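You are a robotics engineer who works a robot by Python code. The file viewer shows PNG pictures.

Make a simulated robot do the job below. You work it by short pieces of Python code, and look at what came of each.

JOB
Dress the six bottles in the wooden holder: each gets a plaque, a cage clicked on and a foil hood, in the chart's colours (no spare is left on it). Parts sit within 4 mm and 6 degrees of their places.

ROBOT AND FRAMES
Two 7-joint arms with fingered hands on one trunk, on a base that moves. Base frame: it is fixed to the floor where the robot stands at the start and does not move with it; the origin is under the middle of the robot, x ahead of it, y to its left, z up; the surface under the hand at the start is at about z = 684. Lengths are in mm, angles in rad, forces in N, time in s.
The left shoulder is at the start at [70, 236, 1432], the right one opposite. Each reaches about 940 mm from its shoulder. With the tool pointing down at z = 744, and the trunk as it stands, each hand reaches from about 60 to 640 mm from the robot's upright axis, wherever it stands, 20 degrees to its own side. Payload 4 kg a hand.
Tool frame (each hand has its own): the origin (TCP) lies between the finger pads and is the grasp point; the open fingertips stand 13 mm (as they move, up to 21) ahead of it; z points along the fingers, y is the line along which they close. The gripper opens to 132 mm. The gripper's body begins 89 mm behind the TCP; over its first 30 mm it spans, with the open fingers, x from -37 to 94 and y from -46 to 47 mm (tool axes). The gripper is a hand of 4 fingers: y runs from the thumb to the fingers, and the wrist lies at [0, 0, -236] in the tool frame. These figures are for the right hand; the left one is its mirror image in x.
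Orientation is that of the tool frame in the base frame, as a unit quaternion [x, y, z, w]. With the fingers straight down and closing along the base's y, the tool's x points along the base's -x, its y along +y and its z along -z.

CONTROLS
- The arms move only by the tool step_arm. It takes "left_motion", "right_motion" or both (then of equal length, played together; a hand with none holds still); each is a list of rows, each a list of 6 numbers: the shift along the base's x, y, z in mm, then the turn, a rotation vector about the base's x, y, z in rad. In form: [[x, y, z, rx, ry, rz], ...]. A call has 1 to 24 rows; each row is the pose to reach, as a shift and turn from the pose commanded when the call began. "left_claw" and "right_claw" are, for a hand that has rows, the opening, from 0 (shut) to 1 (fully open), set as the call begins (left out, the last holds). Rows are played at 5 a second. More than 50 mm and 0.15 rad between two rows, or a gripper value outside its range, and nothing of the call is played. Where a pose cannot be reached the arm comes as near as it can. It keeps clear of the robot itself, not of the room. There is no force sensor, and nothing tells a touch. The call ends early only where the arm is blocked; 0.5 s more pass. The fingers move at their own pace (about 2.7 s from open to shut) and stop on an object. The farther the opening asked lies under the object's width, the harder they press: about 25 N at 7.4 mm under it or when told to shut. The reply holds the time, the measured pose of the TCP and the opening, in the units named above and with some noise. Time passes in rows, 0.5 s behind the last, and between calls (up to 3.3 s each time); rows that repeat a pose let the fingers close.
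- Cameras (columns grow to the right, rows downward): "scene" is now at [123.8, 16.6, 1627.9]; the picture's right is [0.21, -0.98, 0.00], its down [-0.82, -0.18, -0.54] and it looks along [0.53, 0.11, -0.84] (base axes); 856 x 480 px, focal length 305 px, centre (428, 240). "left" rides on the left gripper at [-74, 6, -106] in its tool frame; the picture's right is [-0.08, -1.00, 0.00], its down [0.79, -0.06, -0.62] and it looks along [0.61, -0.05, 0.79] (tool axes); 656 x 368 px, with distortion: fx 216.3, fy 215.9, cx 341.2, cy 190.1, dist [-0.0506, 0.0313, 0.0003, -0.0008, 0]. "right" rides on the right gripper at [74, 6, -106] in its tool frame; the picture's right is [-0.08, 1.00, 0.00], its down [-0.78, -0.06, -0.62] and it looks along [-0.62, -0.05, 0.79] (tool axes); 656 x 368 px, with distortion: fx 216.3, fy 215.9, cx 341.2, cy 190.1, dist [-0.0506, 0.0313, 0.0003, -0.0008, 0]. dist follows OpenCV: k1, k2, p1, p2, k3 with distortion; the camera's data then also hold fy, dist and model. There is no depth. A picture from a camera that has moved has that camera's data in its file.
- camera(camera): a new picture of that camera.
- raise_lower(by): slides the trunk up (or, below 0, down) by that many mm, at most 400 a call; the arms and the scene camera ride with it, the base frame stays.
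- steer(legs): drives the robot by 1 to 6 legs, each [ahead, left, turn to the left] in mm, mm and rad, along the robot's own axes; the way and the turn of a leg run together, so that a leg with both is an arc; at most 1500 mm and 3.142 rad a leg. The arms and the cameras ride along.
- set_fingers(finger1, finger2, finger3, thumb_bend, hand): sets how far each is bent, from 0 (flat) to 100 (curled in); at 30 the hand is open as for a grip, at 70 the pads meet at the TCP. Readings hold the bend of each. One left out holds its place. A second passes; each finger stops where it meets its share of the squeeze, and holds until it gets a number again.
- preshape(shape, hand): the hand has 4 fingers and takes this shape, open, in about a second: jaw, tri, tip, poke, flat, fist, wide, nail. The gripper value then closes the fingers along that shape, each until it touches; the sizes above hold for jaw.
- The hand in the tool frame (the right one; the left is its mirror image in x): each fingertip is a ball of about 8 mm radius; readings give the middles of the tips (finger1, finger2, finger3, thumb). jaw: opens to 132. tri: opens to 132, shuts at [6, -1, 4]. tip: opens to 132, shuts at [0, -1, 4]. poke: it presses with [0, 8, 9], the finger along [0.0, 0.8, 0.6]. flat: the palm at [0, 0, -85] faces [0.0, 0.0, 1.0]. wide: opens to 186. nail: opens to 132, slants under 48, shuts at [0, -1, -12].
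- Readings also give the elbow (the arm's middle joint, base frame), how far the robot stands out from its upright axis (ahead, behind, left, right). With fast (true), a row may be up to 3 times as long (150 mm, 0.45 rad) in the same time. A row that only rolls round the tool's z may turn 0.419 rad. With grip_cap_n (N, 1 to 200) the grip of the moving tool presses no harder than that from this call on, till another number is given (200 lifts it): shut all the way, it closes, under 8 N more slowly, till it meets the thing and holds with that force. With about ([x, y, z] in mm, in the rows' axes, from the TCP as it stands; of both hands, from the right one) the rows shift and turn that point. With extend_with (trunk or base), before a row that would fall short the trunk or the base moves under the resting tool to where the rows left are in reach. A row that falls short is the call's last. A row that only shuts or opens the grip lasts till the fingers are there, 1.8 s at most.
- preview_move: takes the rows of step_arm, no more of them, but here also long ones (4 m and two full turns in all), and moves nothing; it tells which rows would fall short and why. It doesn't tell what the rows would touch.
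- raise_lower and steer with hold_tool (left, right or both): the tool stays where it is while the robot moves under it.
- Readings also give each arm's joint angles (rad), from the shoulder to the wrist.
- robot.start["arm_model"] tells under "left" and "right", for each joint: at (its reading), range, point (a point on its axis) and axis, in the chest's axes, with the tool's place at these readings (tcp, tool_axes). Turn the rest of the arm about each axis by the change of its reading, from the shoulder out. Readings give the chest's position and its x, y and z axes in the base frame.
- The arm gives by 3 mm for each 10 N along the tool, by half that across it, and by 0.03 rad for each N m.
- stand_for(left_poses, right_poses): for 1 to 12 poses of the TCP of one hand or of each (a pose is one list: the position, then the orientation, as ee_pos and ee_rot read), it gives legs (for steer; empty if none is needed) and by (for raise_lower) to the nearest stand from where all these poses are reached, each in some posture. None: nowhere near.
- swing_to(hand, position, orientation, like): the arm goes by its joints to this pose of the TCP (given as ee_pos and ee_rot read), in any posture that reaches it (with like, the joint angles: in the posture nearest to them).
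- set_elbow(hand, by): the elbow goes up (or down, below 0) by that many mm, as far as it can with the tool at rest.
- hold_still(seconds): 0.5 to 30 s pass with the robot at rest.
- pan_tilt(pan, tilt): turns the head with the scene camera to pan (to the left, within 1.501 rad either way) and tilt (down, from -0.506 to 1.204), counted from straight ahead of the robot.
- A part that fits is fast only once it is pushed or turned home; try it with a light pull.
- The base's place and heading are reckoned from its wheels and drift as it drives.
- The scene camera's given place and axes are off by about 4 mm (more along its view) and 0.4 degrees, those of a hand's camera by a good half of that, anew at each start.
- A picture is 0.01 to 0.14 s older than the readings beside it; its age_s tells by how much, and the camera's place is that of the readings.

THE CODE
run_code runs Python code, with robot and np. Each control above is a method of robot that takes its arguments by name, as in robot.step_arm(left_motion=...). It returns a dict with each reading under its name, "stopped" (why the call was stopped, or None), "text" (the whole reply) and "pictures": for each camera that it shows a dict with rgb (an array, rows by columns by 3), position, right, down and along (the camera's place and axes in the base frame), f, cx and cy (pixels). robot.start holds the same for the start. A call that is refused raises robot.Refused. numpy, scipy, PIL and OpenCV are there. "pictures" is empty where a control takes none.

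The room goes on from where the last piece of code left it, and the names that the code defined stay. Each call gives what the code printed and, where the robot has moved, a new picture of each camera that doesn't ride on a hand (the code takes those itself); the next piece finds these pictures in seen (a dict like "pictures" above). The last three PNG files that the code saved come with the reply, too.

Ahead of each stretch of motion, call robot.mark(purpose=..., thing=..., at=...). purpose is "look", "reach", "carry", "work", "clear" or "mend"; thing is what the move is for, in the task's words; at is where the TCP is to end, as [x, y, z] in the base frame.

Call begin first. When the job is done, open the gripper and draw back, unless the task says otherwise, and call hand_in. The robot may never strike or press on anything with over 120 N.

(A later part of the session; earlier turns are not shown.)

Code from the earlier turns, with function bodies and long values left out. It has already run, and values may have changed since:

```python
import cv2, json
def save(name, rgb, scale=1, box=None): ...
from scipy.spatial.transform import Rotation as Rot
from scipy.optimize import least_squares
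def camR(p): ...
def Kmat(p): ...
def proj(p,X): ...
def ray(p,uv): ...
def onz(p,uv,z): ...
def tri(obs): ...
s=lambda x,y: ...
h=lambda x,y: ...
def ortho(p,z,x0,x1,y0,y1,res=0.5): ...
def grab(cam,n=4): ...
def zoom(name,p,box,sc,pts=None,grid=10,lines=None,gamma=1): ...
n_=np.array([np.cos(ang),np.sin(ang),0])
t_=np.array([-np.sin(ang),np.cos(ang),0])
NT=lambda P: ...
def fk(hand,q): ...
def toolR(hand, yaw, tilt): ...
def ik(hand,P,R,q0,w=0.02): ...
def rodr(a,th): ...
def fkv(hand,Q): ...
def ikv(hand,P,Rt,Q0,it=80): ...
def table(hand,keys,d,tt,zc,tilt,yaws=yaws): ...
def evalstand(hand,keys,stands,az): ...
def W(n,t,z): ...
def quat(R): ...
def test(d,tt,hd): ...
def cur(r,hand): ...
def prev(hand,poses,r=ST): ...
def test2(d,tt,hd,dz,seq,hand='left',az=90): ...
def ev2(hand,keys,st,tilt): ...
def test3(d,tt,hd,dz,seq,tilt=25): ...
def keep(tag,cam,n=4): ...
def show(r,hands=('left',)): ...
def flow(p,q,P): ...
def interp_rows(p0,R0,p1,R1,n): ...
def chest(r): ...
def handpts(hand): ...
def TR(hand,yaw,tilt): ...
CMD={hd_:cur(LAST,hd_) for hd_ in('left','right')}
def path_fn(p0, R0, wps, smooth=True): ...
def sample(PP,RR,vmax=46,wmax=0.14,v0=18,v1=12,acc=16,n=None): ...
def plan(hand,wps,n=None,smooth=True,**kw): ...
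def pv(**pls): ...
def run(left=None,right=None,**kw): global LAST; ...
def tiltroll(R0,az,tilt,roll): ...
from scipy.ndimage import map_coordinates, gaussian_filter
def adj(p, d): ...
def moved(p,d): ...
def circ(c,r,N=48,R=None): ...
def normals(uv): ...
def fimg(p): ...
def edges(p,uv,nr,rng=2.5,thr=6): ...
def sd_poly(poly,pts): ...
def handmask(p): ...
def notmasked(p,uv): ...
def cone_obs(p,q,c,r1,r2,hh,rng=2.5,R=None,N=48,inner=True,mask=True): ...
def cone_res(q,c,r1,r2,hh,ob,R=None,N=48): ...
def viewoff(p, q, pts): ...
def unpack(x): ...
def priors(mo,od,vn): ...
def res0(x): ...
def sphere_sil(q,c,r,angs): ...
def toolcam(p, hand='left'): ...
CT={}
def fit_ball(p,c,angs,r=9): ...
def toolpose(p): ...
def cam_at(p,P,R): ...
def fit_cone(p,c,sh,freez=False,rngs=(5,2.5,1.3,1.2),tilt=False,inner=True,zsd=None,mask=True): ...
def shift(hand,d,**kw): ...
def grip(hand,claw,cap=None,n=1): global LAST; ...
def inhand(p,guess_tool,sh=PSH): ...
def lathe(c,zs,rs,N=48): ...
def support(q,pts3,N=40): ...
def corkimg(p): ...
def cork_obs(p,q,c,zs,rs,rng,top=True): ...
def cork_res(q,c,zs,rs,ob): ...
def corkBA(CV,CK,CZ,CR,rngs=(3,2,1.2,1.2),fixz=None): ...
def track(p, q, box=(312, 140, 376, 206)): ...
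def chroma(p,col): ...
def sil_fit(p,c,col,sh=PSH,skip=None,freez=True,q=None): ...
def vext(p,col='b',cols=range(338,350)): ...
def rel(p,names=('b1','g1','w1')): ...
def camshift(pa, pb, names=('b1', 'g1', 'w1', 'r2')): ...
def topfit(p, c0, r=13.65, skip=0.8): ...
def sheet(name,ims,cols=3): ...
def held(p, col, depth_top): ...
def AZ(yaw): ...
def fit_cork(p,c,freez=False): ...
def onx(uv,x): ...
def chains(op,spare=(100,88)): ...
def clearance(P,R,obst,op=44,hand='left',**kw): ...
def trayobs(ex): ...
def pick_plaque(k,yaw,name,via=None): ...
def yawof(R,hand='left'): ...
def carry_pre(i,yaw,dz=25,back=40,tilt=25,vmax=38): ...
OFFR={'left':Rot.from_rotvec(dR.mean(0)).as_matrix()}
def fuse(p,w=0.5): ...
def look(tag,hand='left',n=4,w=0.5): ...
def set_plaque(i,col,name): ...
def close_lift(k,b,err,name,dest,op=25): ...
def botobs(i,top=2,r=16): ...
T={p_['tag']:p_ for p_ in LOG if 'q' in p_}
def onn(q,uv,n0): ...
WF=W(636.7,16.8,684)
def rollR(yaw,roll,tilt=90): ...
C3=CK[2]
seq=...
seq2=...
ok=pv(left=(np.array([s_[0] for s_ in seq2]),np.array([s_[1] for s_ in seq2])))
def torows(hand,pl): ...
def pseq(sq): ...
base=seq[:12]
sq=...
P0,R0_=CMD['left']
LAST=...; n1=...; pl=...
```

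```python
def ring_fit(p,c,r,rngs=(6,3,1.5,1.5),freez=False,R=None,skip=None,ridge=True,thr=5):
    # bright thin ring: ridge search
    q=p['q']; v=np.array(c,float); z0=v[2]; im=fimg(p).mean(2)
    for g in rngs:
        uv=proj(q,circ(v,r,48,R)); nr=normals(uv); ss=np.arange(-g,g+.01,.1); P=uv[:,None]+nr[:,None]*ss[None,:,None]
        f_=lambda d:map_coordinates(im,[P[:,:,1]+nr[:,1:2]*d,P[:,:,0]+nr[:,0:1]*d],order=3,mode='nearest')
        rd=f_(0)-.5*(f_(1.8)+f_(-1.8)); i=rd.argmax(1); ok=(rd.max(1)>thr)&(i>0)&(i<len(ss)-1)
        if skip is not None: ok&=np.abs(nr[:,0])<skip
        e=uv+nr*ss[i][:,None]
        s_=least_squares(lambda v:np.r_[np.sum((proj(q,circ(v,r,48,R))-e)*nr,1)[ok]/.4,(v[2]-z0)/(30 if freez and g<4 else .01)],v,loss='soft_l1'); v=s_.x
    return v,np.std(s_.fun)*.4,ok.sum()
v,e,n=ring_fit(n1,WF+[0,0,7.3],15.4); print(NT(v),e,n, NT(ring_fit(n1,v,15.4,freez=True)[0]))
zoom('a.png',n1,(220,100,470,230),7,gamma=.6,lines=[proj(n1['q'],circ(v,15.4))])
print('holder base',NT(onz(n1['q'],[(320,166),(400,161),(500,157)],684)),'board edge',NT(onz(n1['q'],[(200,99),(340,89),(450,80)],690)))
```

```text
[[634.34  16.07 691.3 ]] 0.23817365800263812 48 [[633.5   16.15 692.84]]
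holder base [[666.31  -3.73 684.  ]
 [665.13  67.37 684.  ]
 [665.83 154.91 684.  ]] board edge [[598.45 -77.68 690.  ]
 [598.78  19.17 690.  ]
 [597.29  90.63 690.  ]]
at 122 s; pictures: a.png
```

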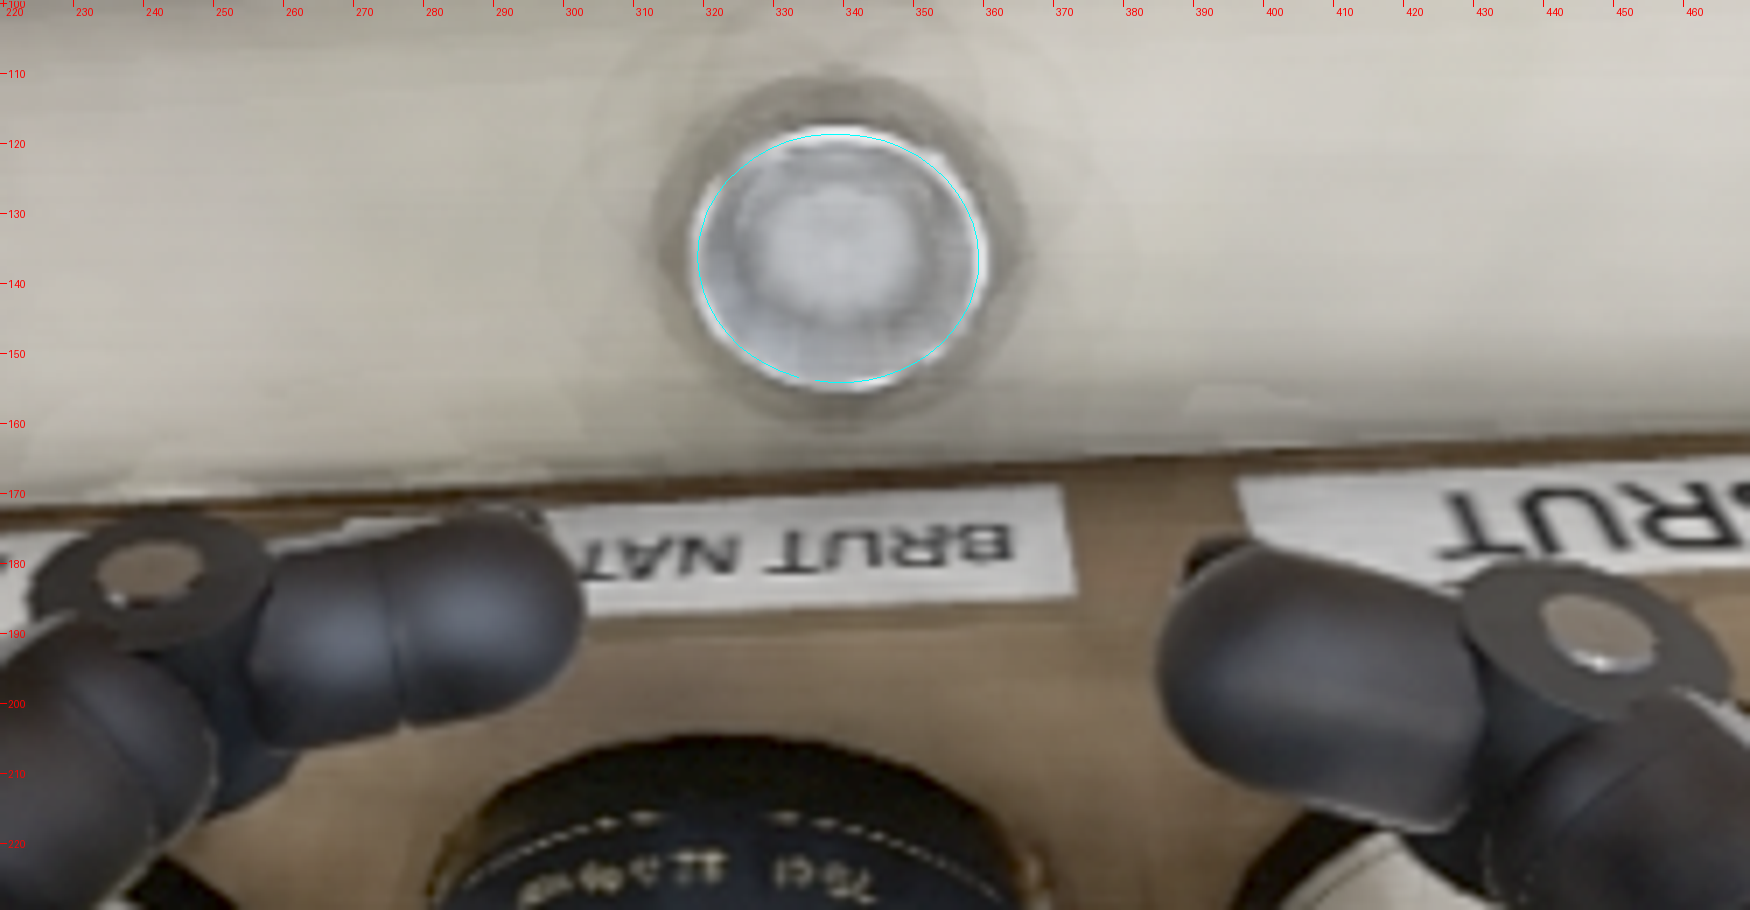

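```python
PN_=np.array([0,-1.5,-11.6])
Rn=OFFR['left'].T@TR('left',178,-1)
tg=np.r_[v[:2]+n_[:2]*0.3,684+9+16]-TR('left',178,-1)@PN_
d=tg-n1['P']; P0,R0_=CMD['left']
robot.mark(purpose="mend",thing="fallen white plaque",at=list(tg-[0,0,16]))
pl=plan('left',[(P0+d*[.8,.8,.45],Rn),(P0+d,Rn)],vmax=15,wmax=.06,v0=8,v1=6,acc=6)
if pv(left=pl):
    run(left=pl)
    n2=look('nail2',w=.3); v2,e,n=ring_fit(n2,v,15.4); print(NT(v2),e,n,NT(ring_fit(n2,v2,15.4,freez=True)[0]))
    print(NT(n2['P']+np.array(LAST['left_fingertips'])@n2['R'].T))
    print('tri',NT(tri([(n1['q'],proj(n1['q'],v)[0]),(n2['q'],proj(n2['q'],v2)[0]),(T['down3']['q'],(311,216.8)),(T['rel1']['q'],(347.3,208))])[0]))
    zoom('a.png',n2,(60,60,500,260),4,gamma=.6,lines=[proj(n2['q'],circ(v2,15.4))])
```

```text
preview 6 rows: ok
left t 123.2 NT [634.18  13.49 695.6 ] meas-cmd [-0.93 -0.04  0.25] [ 0.16 -0.1  -0.54] open 42.1 q [0.949, 0.333, -2.035, 1.014, -0.693, -0.204, 0.757] chest z 1432.3
[[634.24  17.35 691.3 ]] 0.3055323742665856 47 [[633.4   17.26 692.58]]
[[606.98 -89.23 707.34]
 [633.25 -15.56 707.01]
 [652.88 -88.24 706.48]
 [634.5   45.24 707.72]]
tri [[635.84  16.64 688.59]]
at 123 s; pictures: scene, a.png
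```

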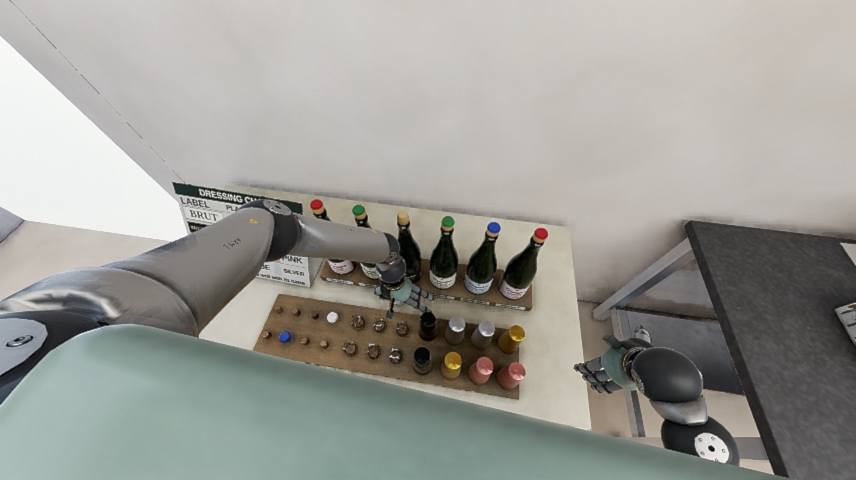

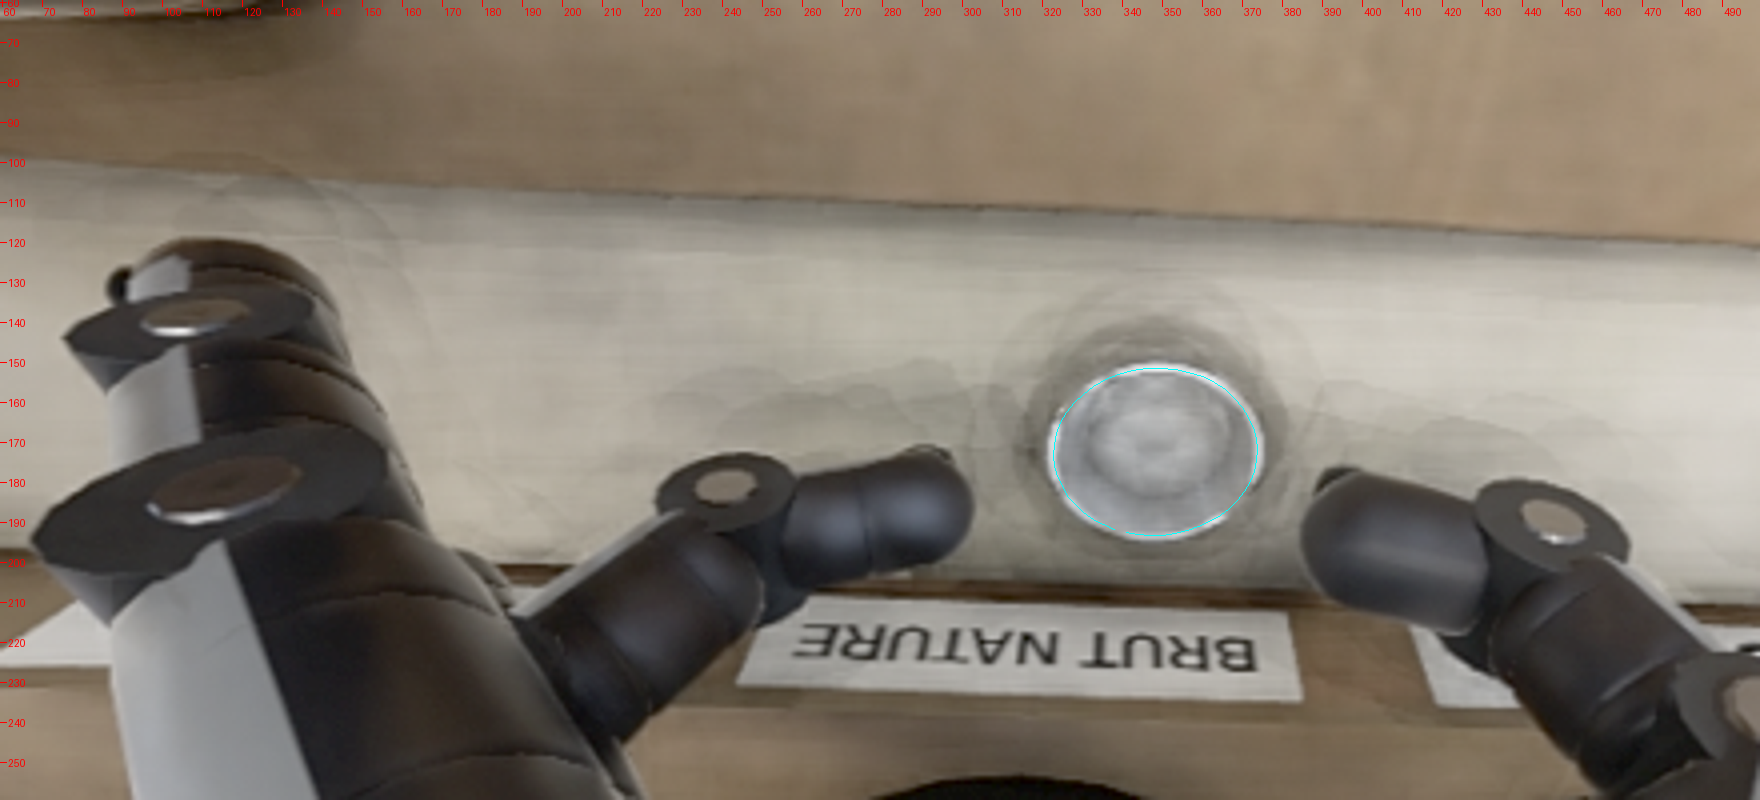

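```python
print('holder base',NT(onz(n2['q'],[(200,200.3),(340,204.5),(470,209.5)],684)),'board edge',NT(onz(n2['q'],[(130,102.5),(340,112),(480,119)],690)))
P0,R0_=CMD['left']; Rn2=Rot.from_euler('z',0.9,degrees=True).as_matrix()@R0_
d=n_*1.2+t_*2.3+[0,0,-14]
run(left=(np.array([P0+d*[.8,.8,.4],P0+d*[1,1,.8],P0+d]),np.array([Rn2]*3)))
def plq_tool(p,c):
    v,e,n=ring_fit(p,c,15.5,freez=True); return v,p['R'].T@(v-p['P'])
n3=look('nail3',w=.3); print([plq_tool(x_,v2)[1] for x_ in (n2,n3)],LAST['left_fingertips'])
print(NT(n3['P']+np.array(LAST['left_fingertips'])@n3['R'].T))
zoom('a.png',n3,(60,90,500,260),4,gamma=.6)
```

```text
holder base [[666.65 -88.14 684.  ]
 [666.54  13.43 684.  ]
 [667.95 111.45 684.  ]] board edge [[596.25 -92.83 690.  ]
 [597.16  10.94 690.  ]
 [597.32  83.83 690.  ]]
left t 124.2 NT [634.75  14.49 682.  ] meas-cmd [-1.22 -1.46  0.65] [ 0.03 -0.12 -0.4 ] open 42.1 q [0.932, 0.295, -2.07, 0.939, -0.66, -0.162, 0.773] chest z 1432.2
[array([-0.22, -4.06,  3.94]), array([ 0.05, -1.97, -9.57])] [[-22.8, 103.4, -12.1], [0.7, 28.8, -11.2], [23.0, 100.7, -10.2], [-0.3, -32.0, -11.9]]
[[609.39 -88.18 693.37]
 [634.42 -14.07 692.96]
 [655.26 -86.41 692.5 ]
 [634.64  46.74 693.61]]
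at 124 s; pictures: scene, a.png
```

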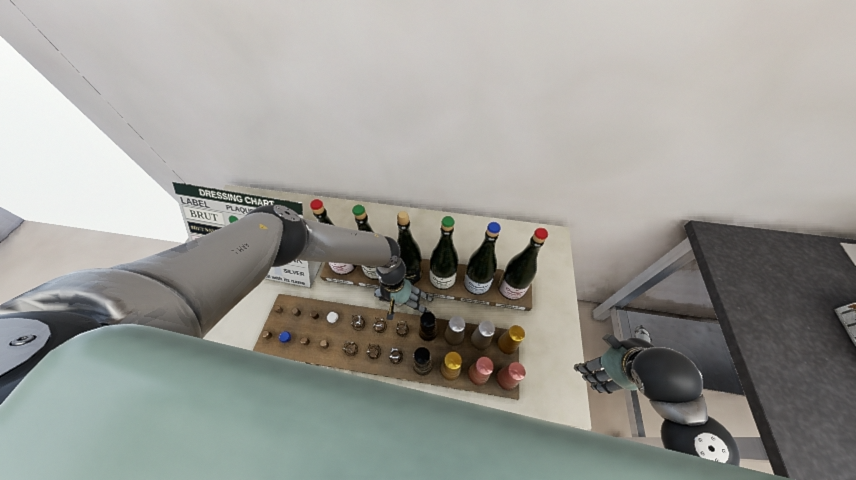

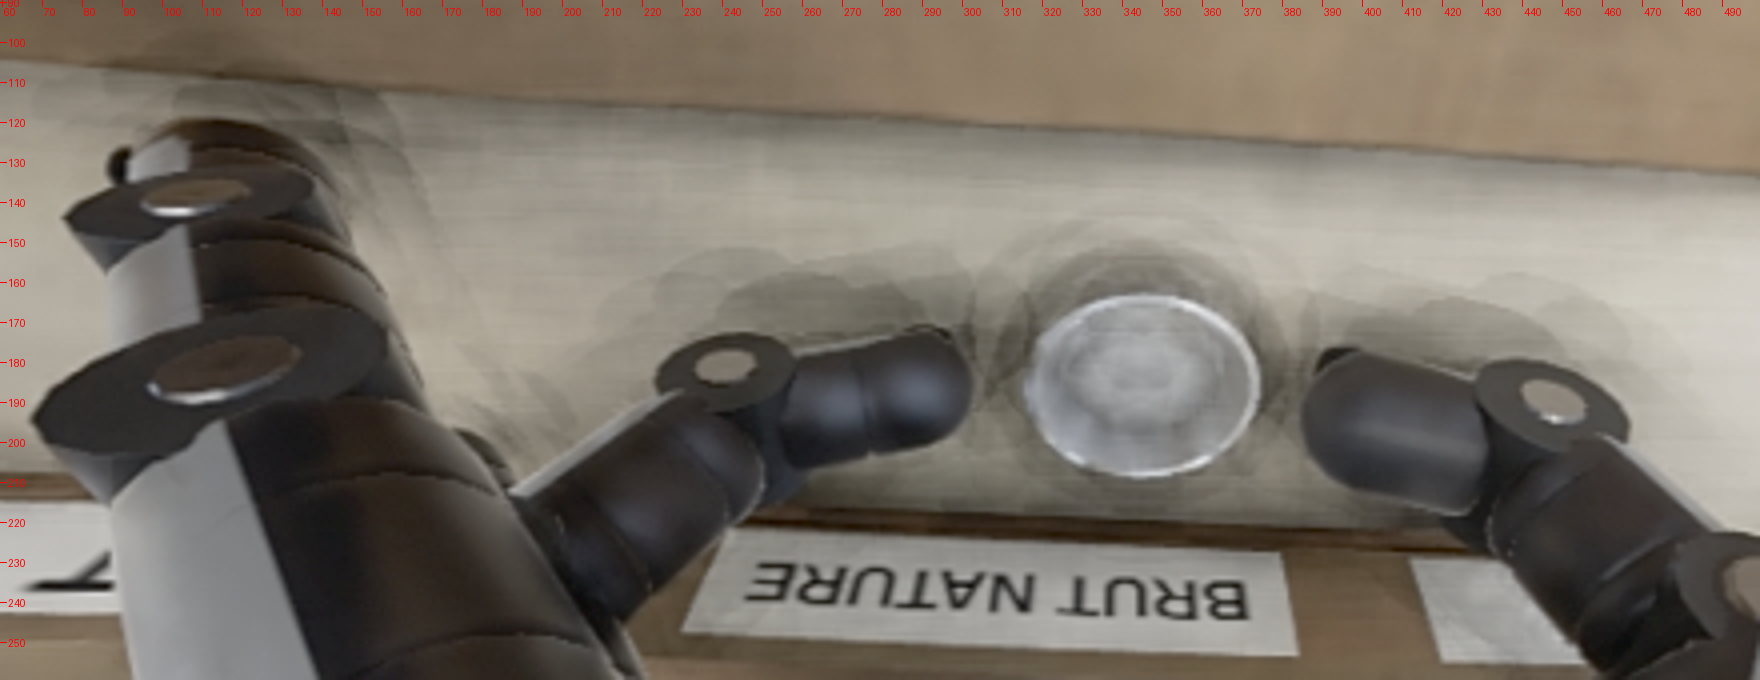

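```python
run(left=shift('left',[0,0,-3]))
n4=look('nail4',w=.0); print([plq_tool(x_,v2)[1] for x_ in (n3,n4)],LAST['left_fingertips'],LAST['left_bend'])
def gshift(pa,pb,uv,z):
    X=onz(pa['q'],uv,z) if np.isscalar(z) else z; g=lambda p:cv2.cvtColor(p['rgb'],cv2.COLOR_RGB2GRAY)
    ua=np.array(uv,np.float32); ub,st,_=cv2.calcOpticalFlowPyrLK(g(pa),g(pb),ua.reshape(-1,1,2),None,winSize=(17,17),maxLevel=2); ub=ub.reshape(-1,2)
    s_=least_squares(lambda d:(proj(pa['q'],X-d)-ub).ravel(),np.zeros(3),loss='soft_l1',f_scale=.2); return s_.x,np.std(s_.fun)
uv=[(250,232),(280,236),(300,238),(330,240),(360,242),(379,228),(383,252),(413,230),(230,246)]
print(gshift(n3,n4,uv,onn(n3['q'],uv,667)))
zoom('a.png',n4,(60,90,500,260),4,gamma=.6)
```

```text
left t 124.7 NT [635.43  15.55 679.4 ] meas-cmd [-0.82 -0.26  1.05] [ 0.05 -0.23 -0.4 ] open 42.1 q [0.927, 0.291, -2.072, 0.925, -0.656, -0.155, 0.768] chest z 1432.2
[array([ 0.05, -1.97, -9.57]), array([ -0.92,  -0.88, -12.18])] [[-22.8, 103.4, -12.1], [0.7, 28.8, -11.2], [23.0, 100.7, -10.2], [-0.3, -32.0, -11.9]] [1.0, 61.0, 2.0, 42.0]
(array([ 0.5 ,  1.09, -2.1 ]), np.float64(0.11503088696528817))
at 125 s; pictures: scene, a.png
```

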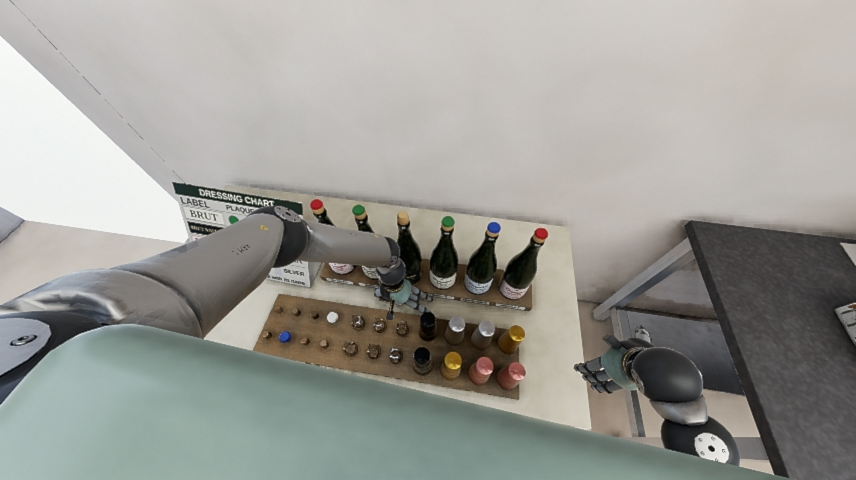

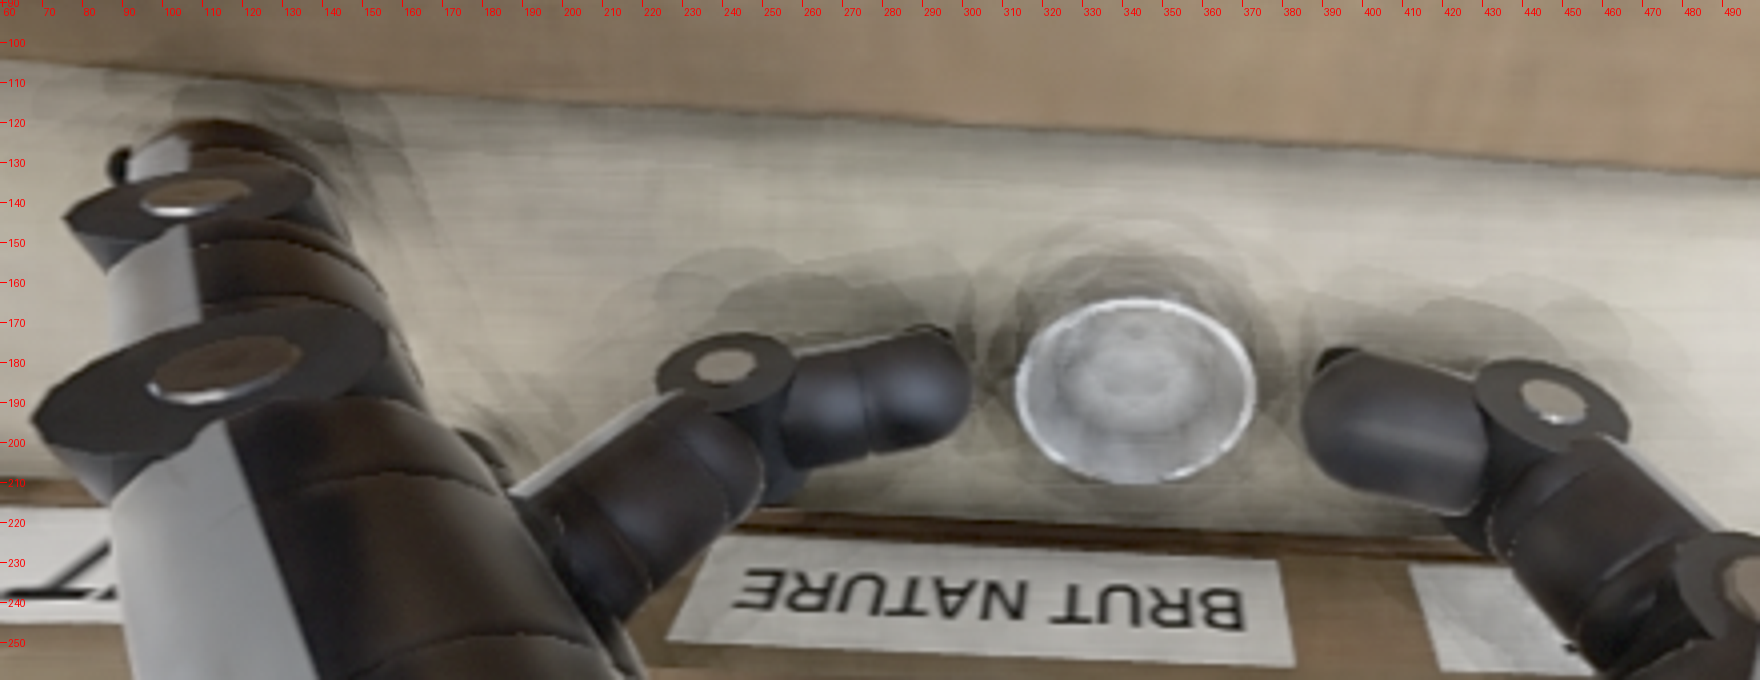

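```python
run(left=shift('left',[0,0,-3]))
n5=look('nail5',w=.0); print([plq_tool(x_,v2)[1] for x_ in (n4,n5)],LAST['left_fingertips'],LAST['left_bend'])
print(gshift(n4,n5,uv,onn(n4['q'],uv,667)))
zoom('a.png',n5,(60,90,500,260),4,gamma=.6)
```

```text
left t 125.4 NT [634.87  14.97 676.7 ] meas-cmd [-1.22 -0.96  1.35] [ 0.05 -0.23 -0.4 ] open 42.5 q [0.92, 0.284, -2.072, 0.909, -0.653, -0.15, 0.763] chest z 1432.3
[array([ -0.92,  -0.88, -12.18]), array([ -0.57,  -1.  , -14.6 ])] [[-22.8, 103.4, -12.1], [0.7, 28.8, -11.2], [23.0, 100.7, -10.2], [0.3, -30.7, -11.7]] [1.0, 61.0, 2.0, 42.0]
(array([-0.38, -0.19, -2.44]), np.float64(0.15124088669369085))
at 125 s; pictures: scene, a.png
```

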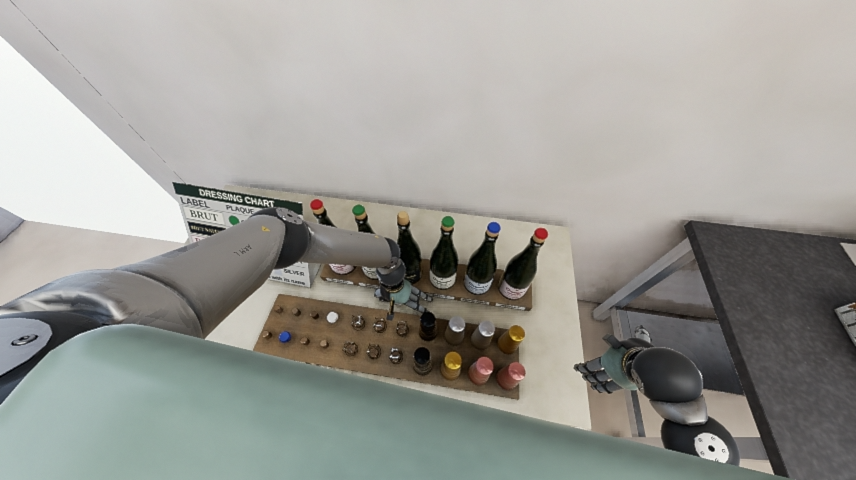

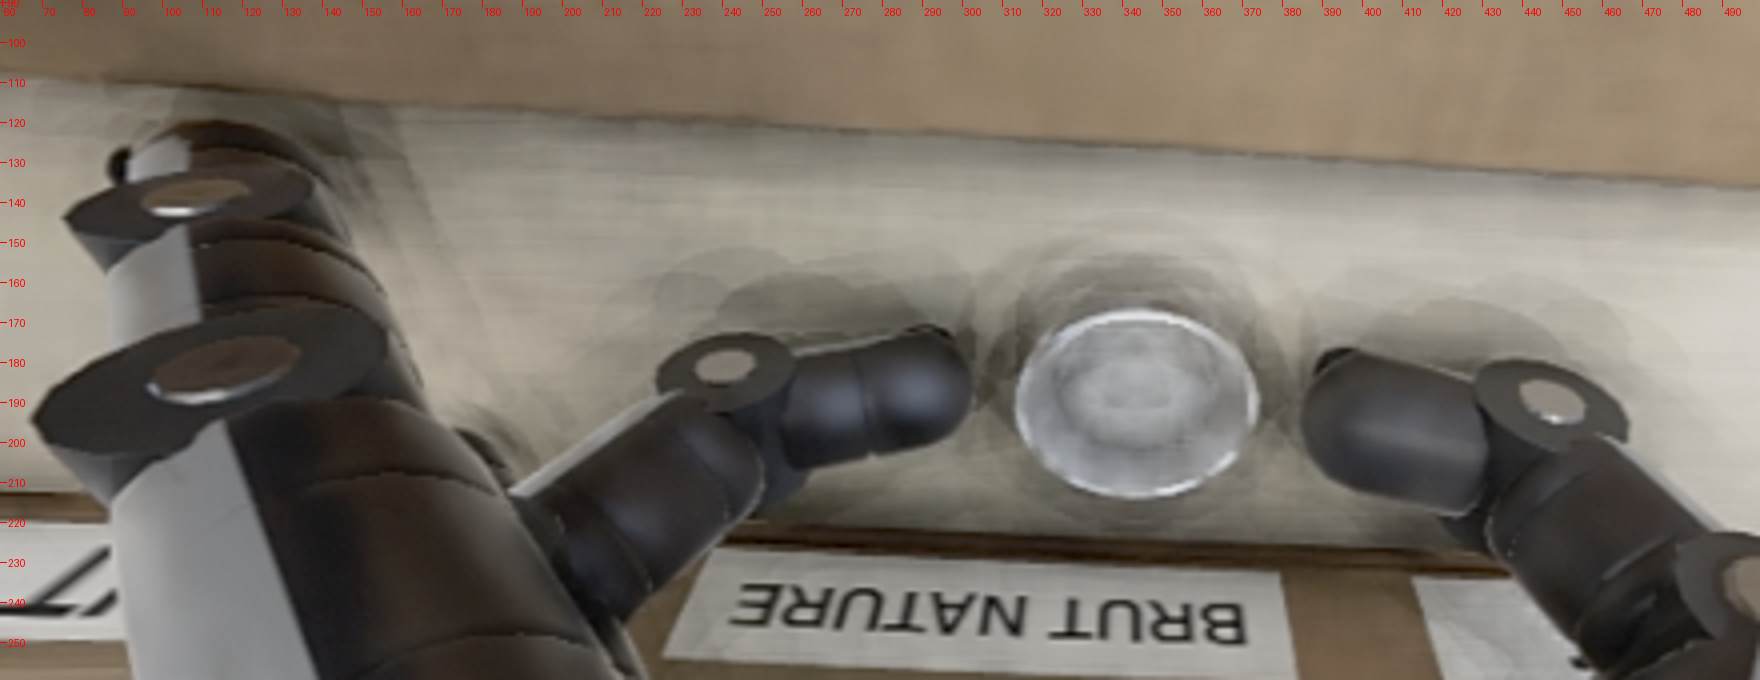

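```python
run(left=shift('left',[0,0,-2.5]))
n6=look('nail6',w=.0); print([plq_tool(x_,v2)[1] for x_ in (n5,n6)],LAST['left_fingertips'],LAST['left_bend'])
print(gshift(n5,n6,uv,onn(n5['q'],uv,667)))
zoom('a.png',n6,(60,90,500,260),4,gamma=.6)
```

```text
left t 126.1 NT [635.99  14.89 675.6 ] meas-cmd [-0.12 -0.76  2.75] [-0.07 -0.25 -0.4 ] open 42.9 q [0.918, 0.283, -2.07, 0.902, -0.651, -0.147, 0.759] chest z 1430.7
[array([ -0.57,  -1.  , -14.6 ]), array([ -0.5 ,  -1.56, -15.04])] [[-22.8, 103.4, -12.1], [-1.0, 28.9, -12.2], [23.0, 100.7, -10.2], [0.2, -31.4, -12.9]] [1.0, 61.0, 2.0, 42.0]
(array([ 0.2 , -0.59, -0.58]), np.float64(0.1000177340540679))
at 126 s; pictures: scene, a.png
```

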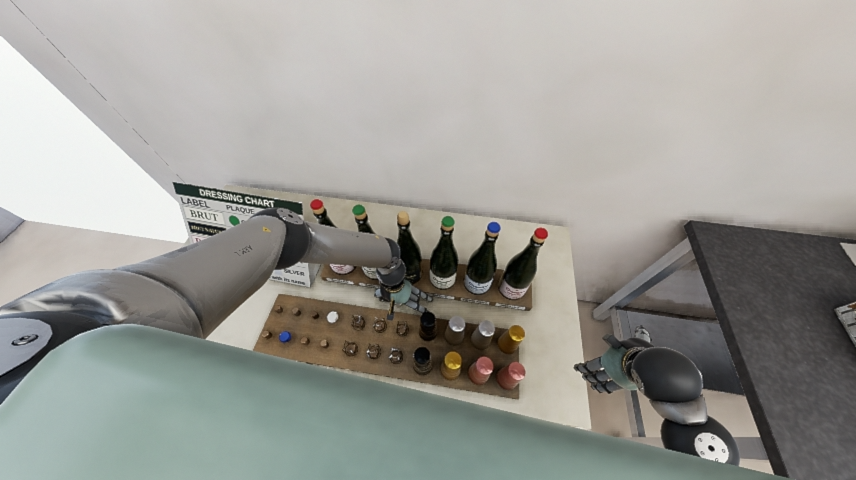

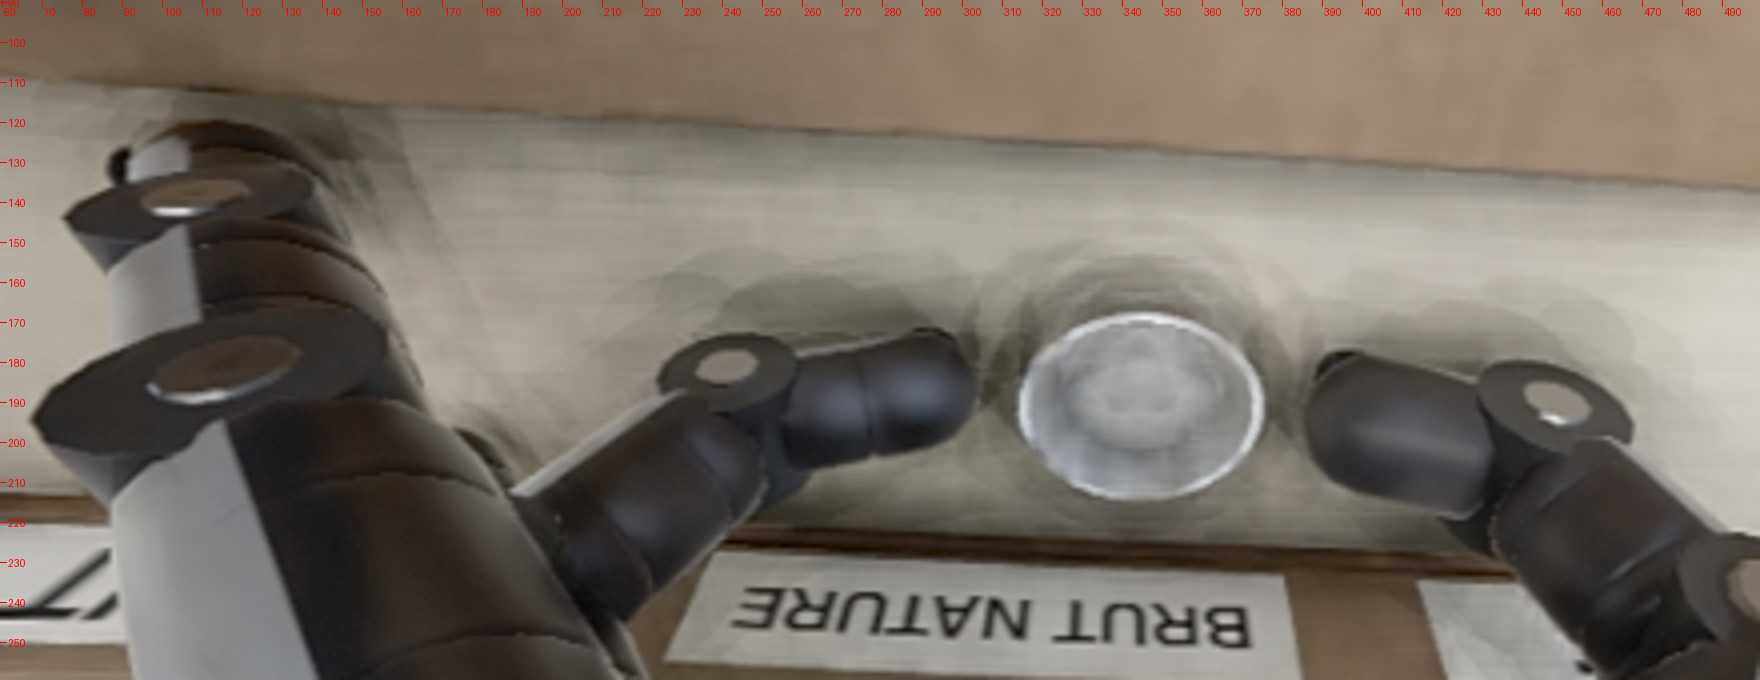

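```python
P0,R0_=CMD['left']; d=n_*0.5+[0,0,1.5]
run(left=(np.array([P0+d]*6),np.array([R0_]*6)),left_claw=21/132,grip_cap_n=5)
n7=look('nail7',w=.0); print(ring_fit(n7,v2,15.5,freez=True,skip=.85),LAST['left_fingertips'],LAST['left_bend'])
zoom('a.png',n7,(260,140,440,240),9,gamma=.6)
```

```text
left t 127.8 NT [637.86  12.55 678.5 ] meas-cmd [ 1.8  -2.69  4.15] [-0.96 -0.47 -0.53] open 28.4 q [0.92, 0.291, -2.066, 0.915, -0.639, -0.138, 0.754] chest z 1430.7
(array([612.89, 173.32, 691.02]), np.float64(0.39708467319863544), np.int64(29)) [[-23.5, 96.5, -7.5], [-0.6, 21.2, -11.4], [23.2, 94.5, -6.1], [-0.3, -22.6, -13.0]] [8.0, 67.0, 8.0, 50.0]
at 128 s; pictures: scene, a.png
```

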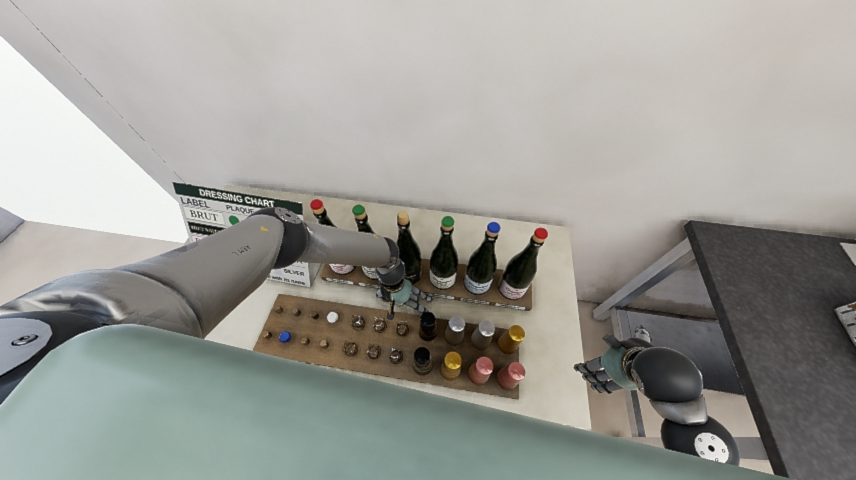

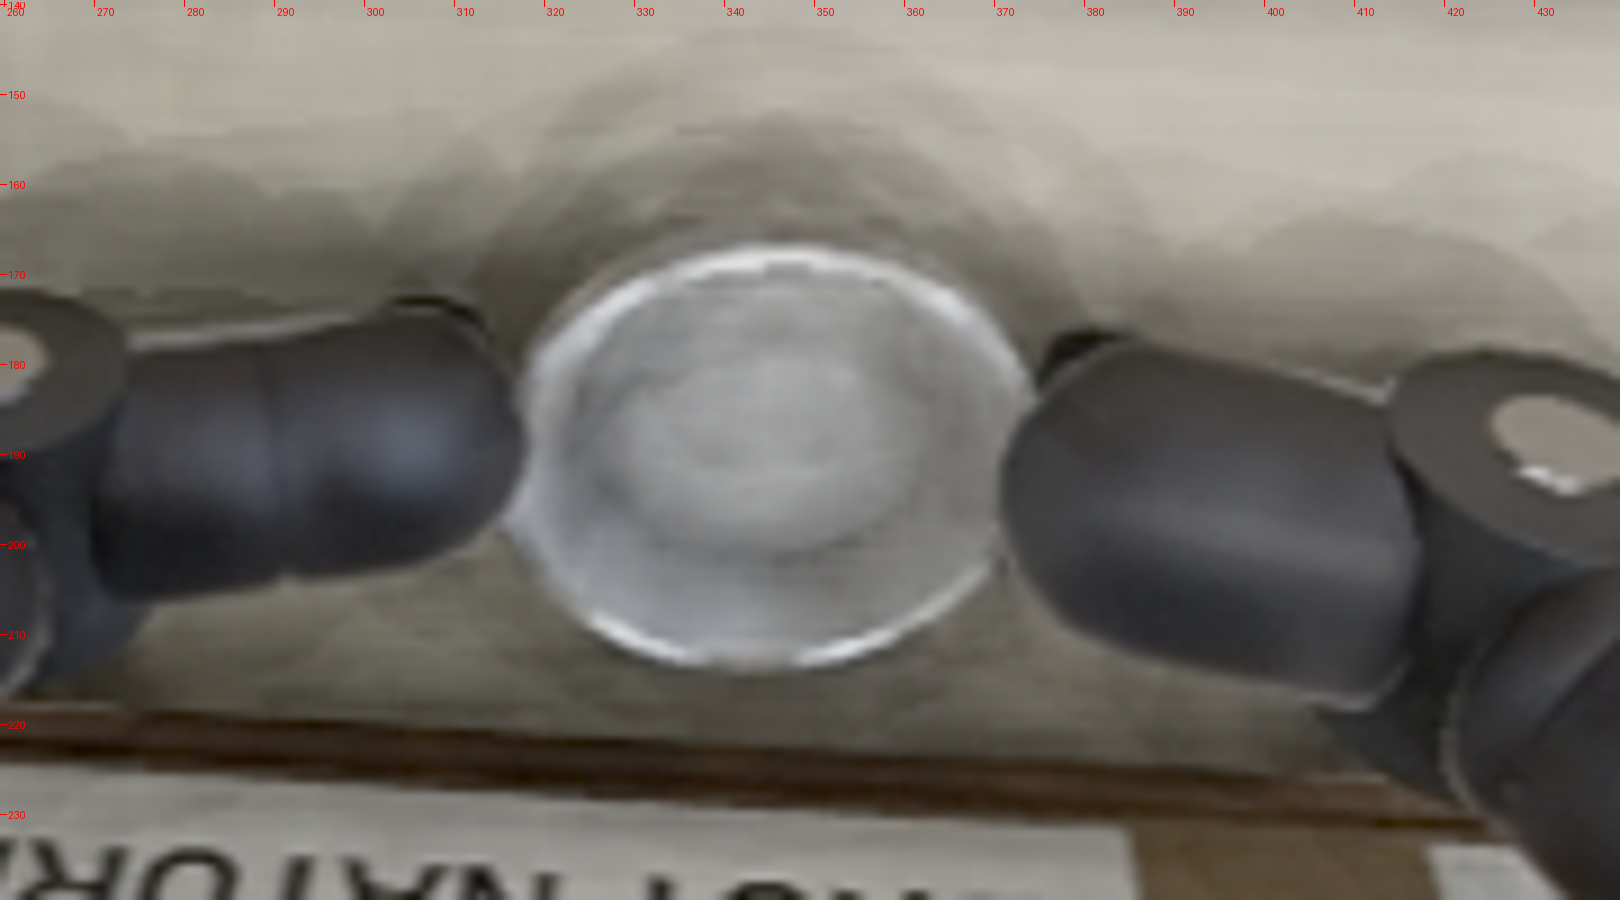

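```python
P0,R0_=CMD['left']
run(left=(np.array([P0+[0,0,z_] for z_ in(8,16,22)]),np.array([R0_]*3)))
n8=look('nail8',w=.3); print(LAST['left_fingertips'],LAST['left_bend'])
def cup(p):
    c=p['P']+p['R']@np.array([0,-1.5,-13.]); v,e,n=ring_fit(p,c,15.5,freez=True,skip=.85); return p['R'].T@(v-p['P']),proj(p['q'],v)[0],e
print(cup(n7),cup(n8))
LAST=robot.hold_still(seconds=1.5)
n9=look('nail9',w=.3); print(cup(n9),LAST['left_opening'],LAST['left_fingertips'],LAST['left_bend'])
sheet('a.png',[zoom(None,x_,(290,150,410,230),7,gamma=.6) for x_ in (n8,n9)],2)
```

```text
left t 128.9 NT [635.48  15.33 696.  ] meas-cmd [-1.2  -0.59 -0.35] [ 0.02 -0.   -0.4 ] open 24.5 q [0.958, 0.335, -2.053, 1.016, -0.686, -0.194, 0.784] chest z 1431.8
[[-23.6, 91.0, -3.5], [0.8, 20.1, -12.4], [23.2, 90.1, -1.7], [0.4, -22.5, -12.6]] [13.0, 69.0, 13.0, 52.0]
(array([  0.36,  -2.35, -12.82]), array([345.92, 191.94]), np.float64(0.3985962569562356)) (array([  1.97,   0.72, -13.41]), array([340.07, 194.6 ]), np.float64(0.5897586883798425))
(array([ -1.29,  -4.7 , -14.9 ]), array([350.69, 192.23]), np.float64(0.4993347879449219)) 24.4 [[-23.6, 91.0, -3.5], [0.8, 20.1, -12.4], [23.2, 90.1, -1.7], [0.4, -22.5, -12.6]] [13.0, 69.0, 13.0, 52.0]
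at 130 s; pictures: scene, a.png
```

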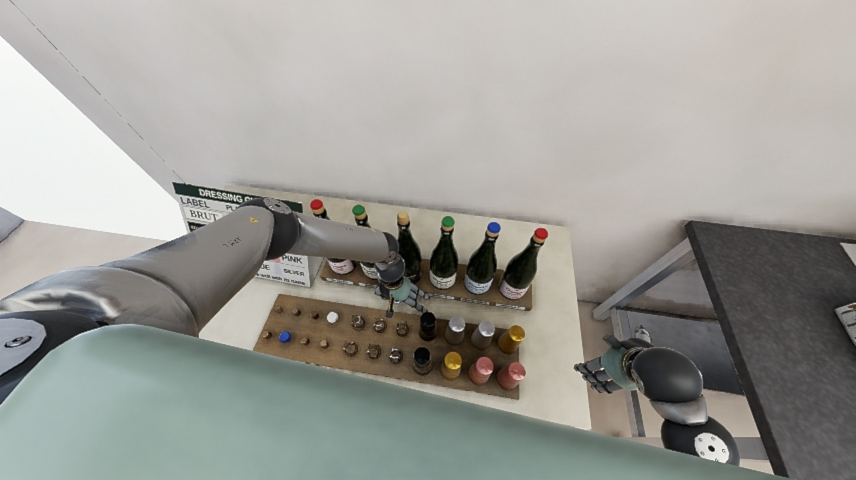

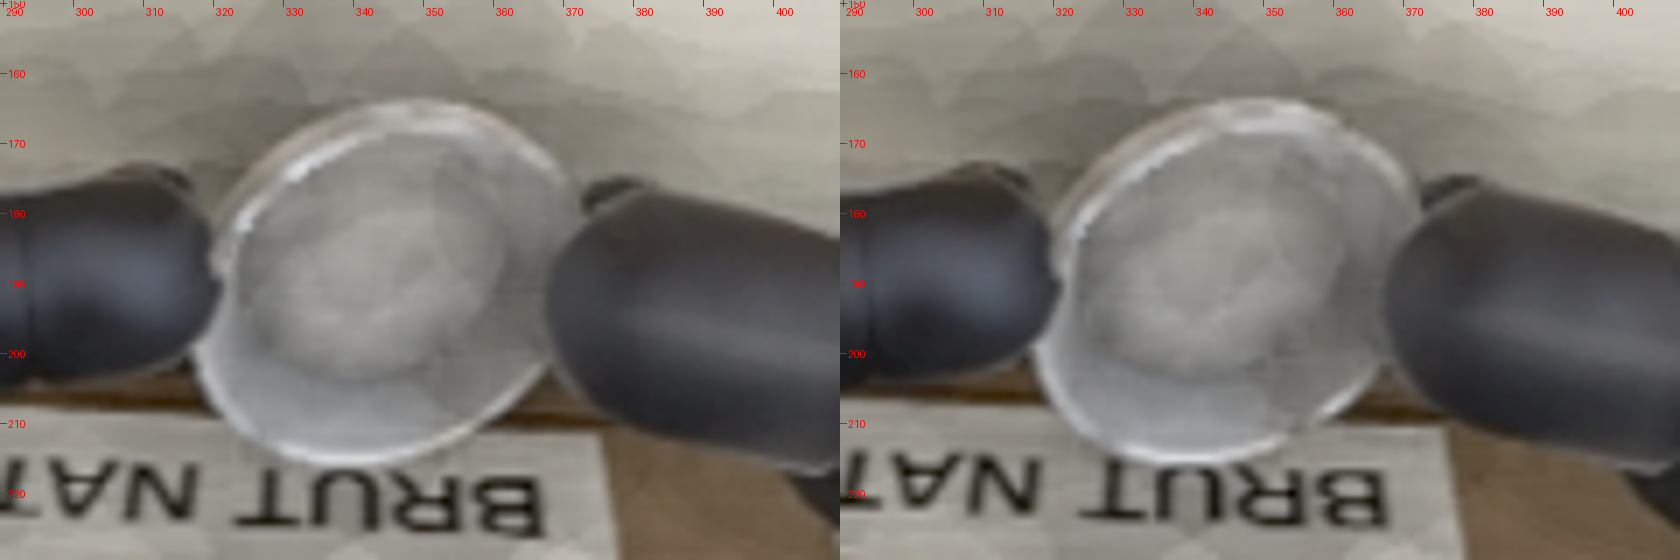

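```python
# recalibrate: radius from the known descent, depth from the touch
NV=[n1,n2,n3,n4,n5]
def cal(dl):
    out=[]
    for p_ in NV:
        P,R=toolpose(p_); c_=adj(CT['left'],np.array([0,0,dl,0,0,0])); q={k:p_[k] for k in('f','fy','cx','cy','dist')}
        q['position']=P+R@c_['position']; q.update({k:R@c_[k] for k in('right','down','along')}); out.append(q)
    return out
obs=[]
for p_ in NV:
    v_=ring_fit(p_,v2,15.5,freez=True)[0]; obs.append((proj(p_['q'],v_)[0],15.5/np.linalg.norm(v_-p_['q']['position'])))
for dl in (2,4,6,8):
    qs_=cal(dl)
    s_=least_squares(lambda x:np.r_[np.concatenate([(proj(q,x[:3])[0]-o[0])*np.linalg.norm(x[:3]-q['position'])/216/.7 for q,o in zip(qs_,obs)]),[(x[3]/o[1]-np.linalg.norm(x[:3]-q['position']))/.9 for q,o in zip(qs_,obs)]],np.r_[v2,15.5])
    print(dl,NT(s_.x[:3]),s_.x[3],s_.cost,np.sqrt(np.diag(np.linalg.inv(s_.jac.T@s_.jac))))
pts=np.array([(323.8,183.1),(332.4,173.8),(349.5,166.6),(319.5,200.9),(323.8,210.2),(338.1,214.9),(349.5,213.4),(360.9,207.4),(365.9,202.6),(359,168.5),(367.5,175)])
qt=cam_at(n9,np.zeros(3),np.eye(3))
def ringpts(x,r): return circ(x[:3],r,360,Rot.from_rotvec(np.radians([x[3],x[4],0])).as_matrix())
s_=least_squares(lambda x:sd_poly(proj(qt,ringpts(x,15.5)),pts),[0,-1.5,-13,-12,0],diff_step=1e-2,x_scale=[1,1,1,5,5]); print(s_.x,s_.fun)
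xr=s_.x
zoom('a.png',n9,(290,150,410,230),10,gamma=.6,lines=[proj(qt,ringpts(xr,15.5))],pts=pts)
```

```text
2 [[634.88  16.84 690.64]] 15.67410488369707 1.7965081323317516 [1.26 0.48 1.77 0.26]
4 [[636.23  16.87 689.04]] 15.68525310334497 2.0100319294142426 [1.26 0.48 1.77 0.26]
6 [[637.58  16.9  687.44]] 15.69644833869876 2.3116810026492716 [1.26 0.48 1.77 0.26]
8 [[638.93  16.93 685.84]] 15.707690664404328 2.701508074199382 [1.26 0.48 1.77 0.26]
[  0.    -2.62 -14.25 -16.32   0.  ] [-0.49  0.74  2.1  -0.92  0.74  0.72  0.8   0.43  0.06  0.78 -1.24]
at 130 s; pictures: a.png
```

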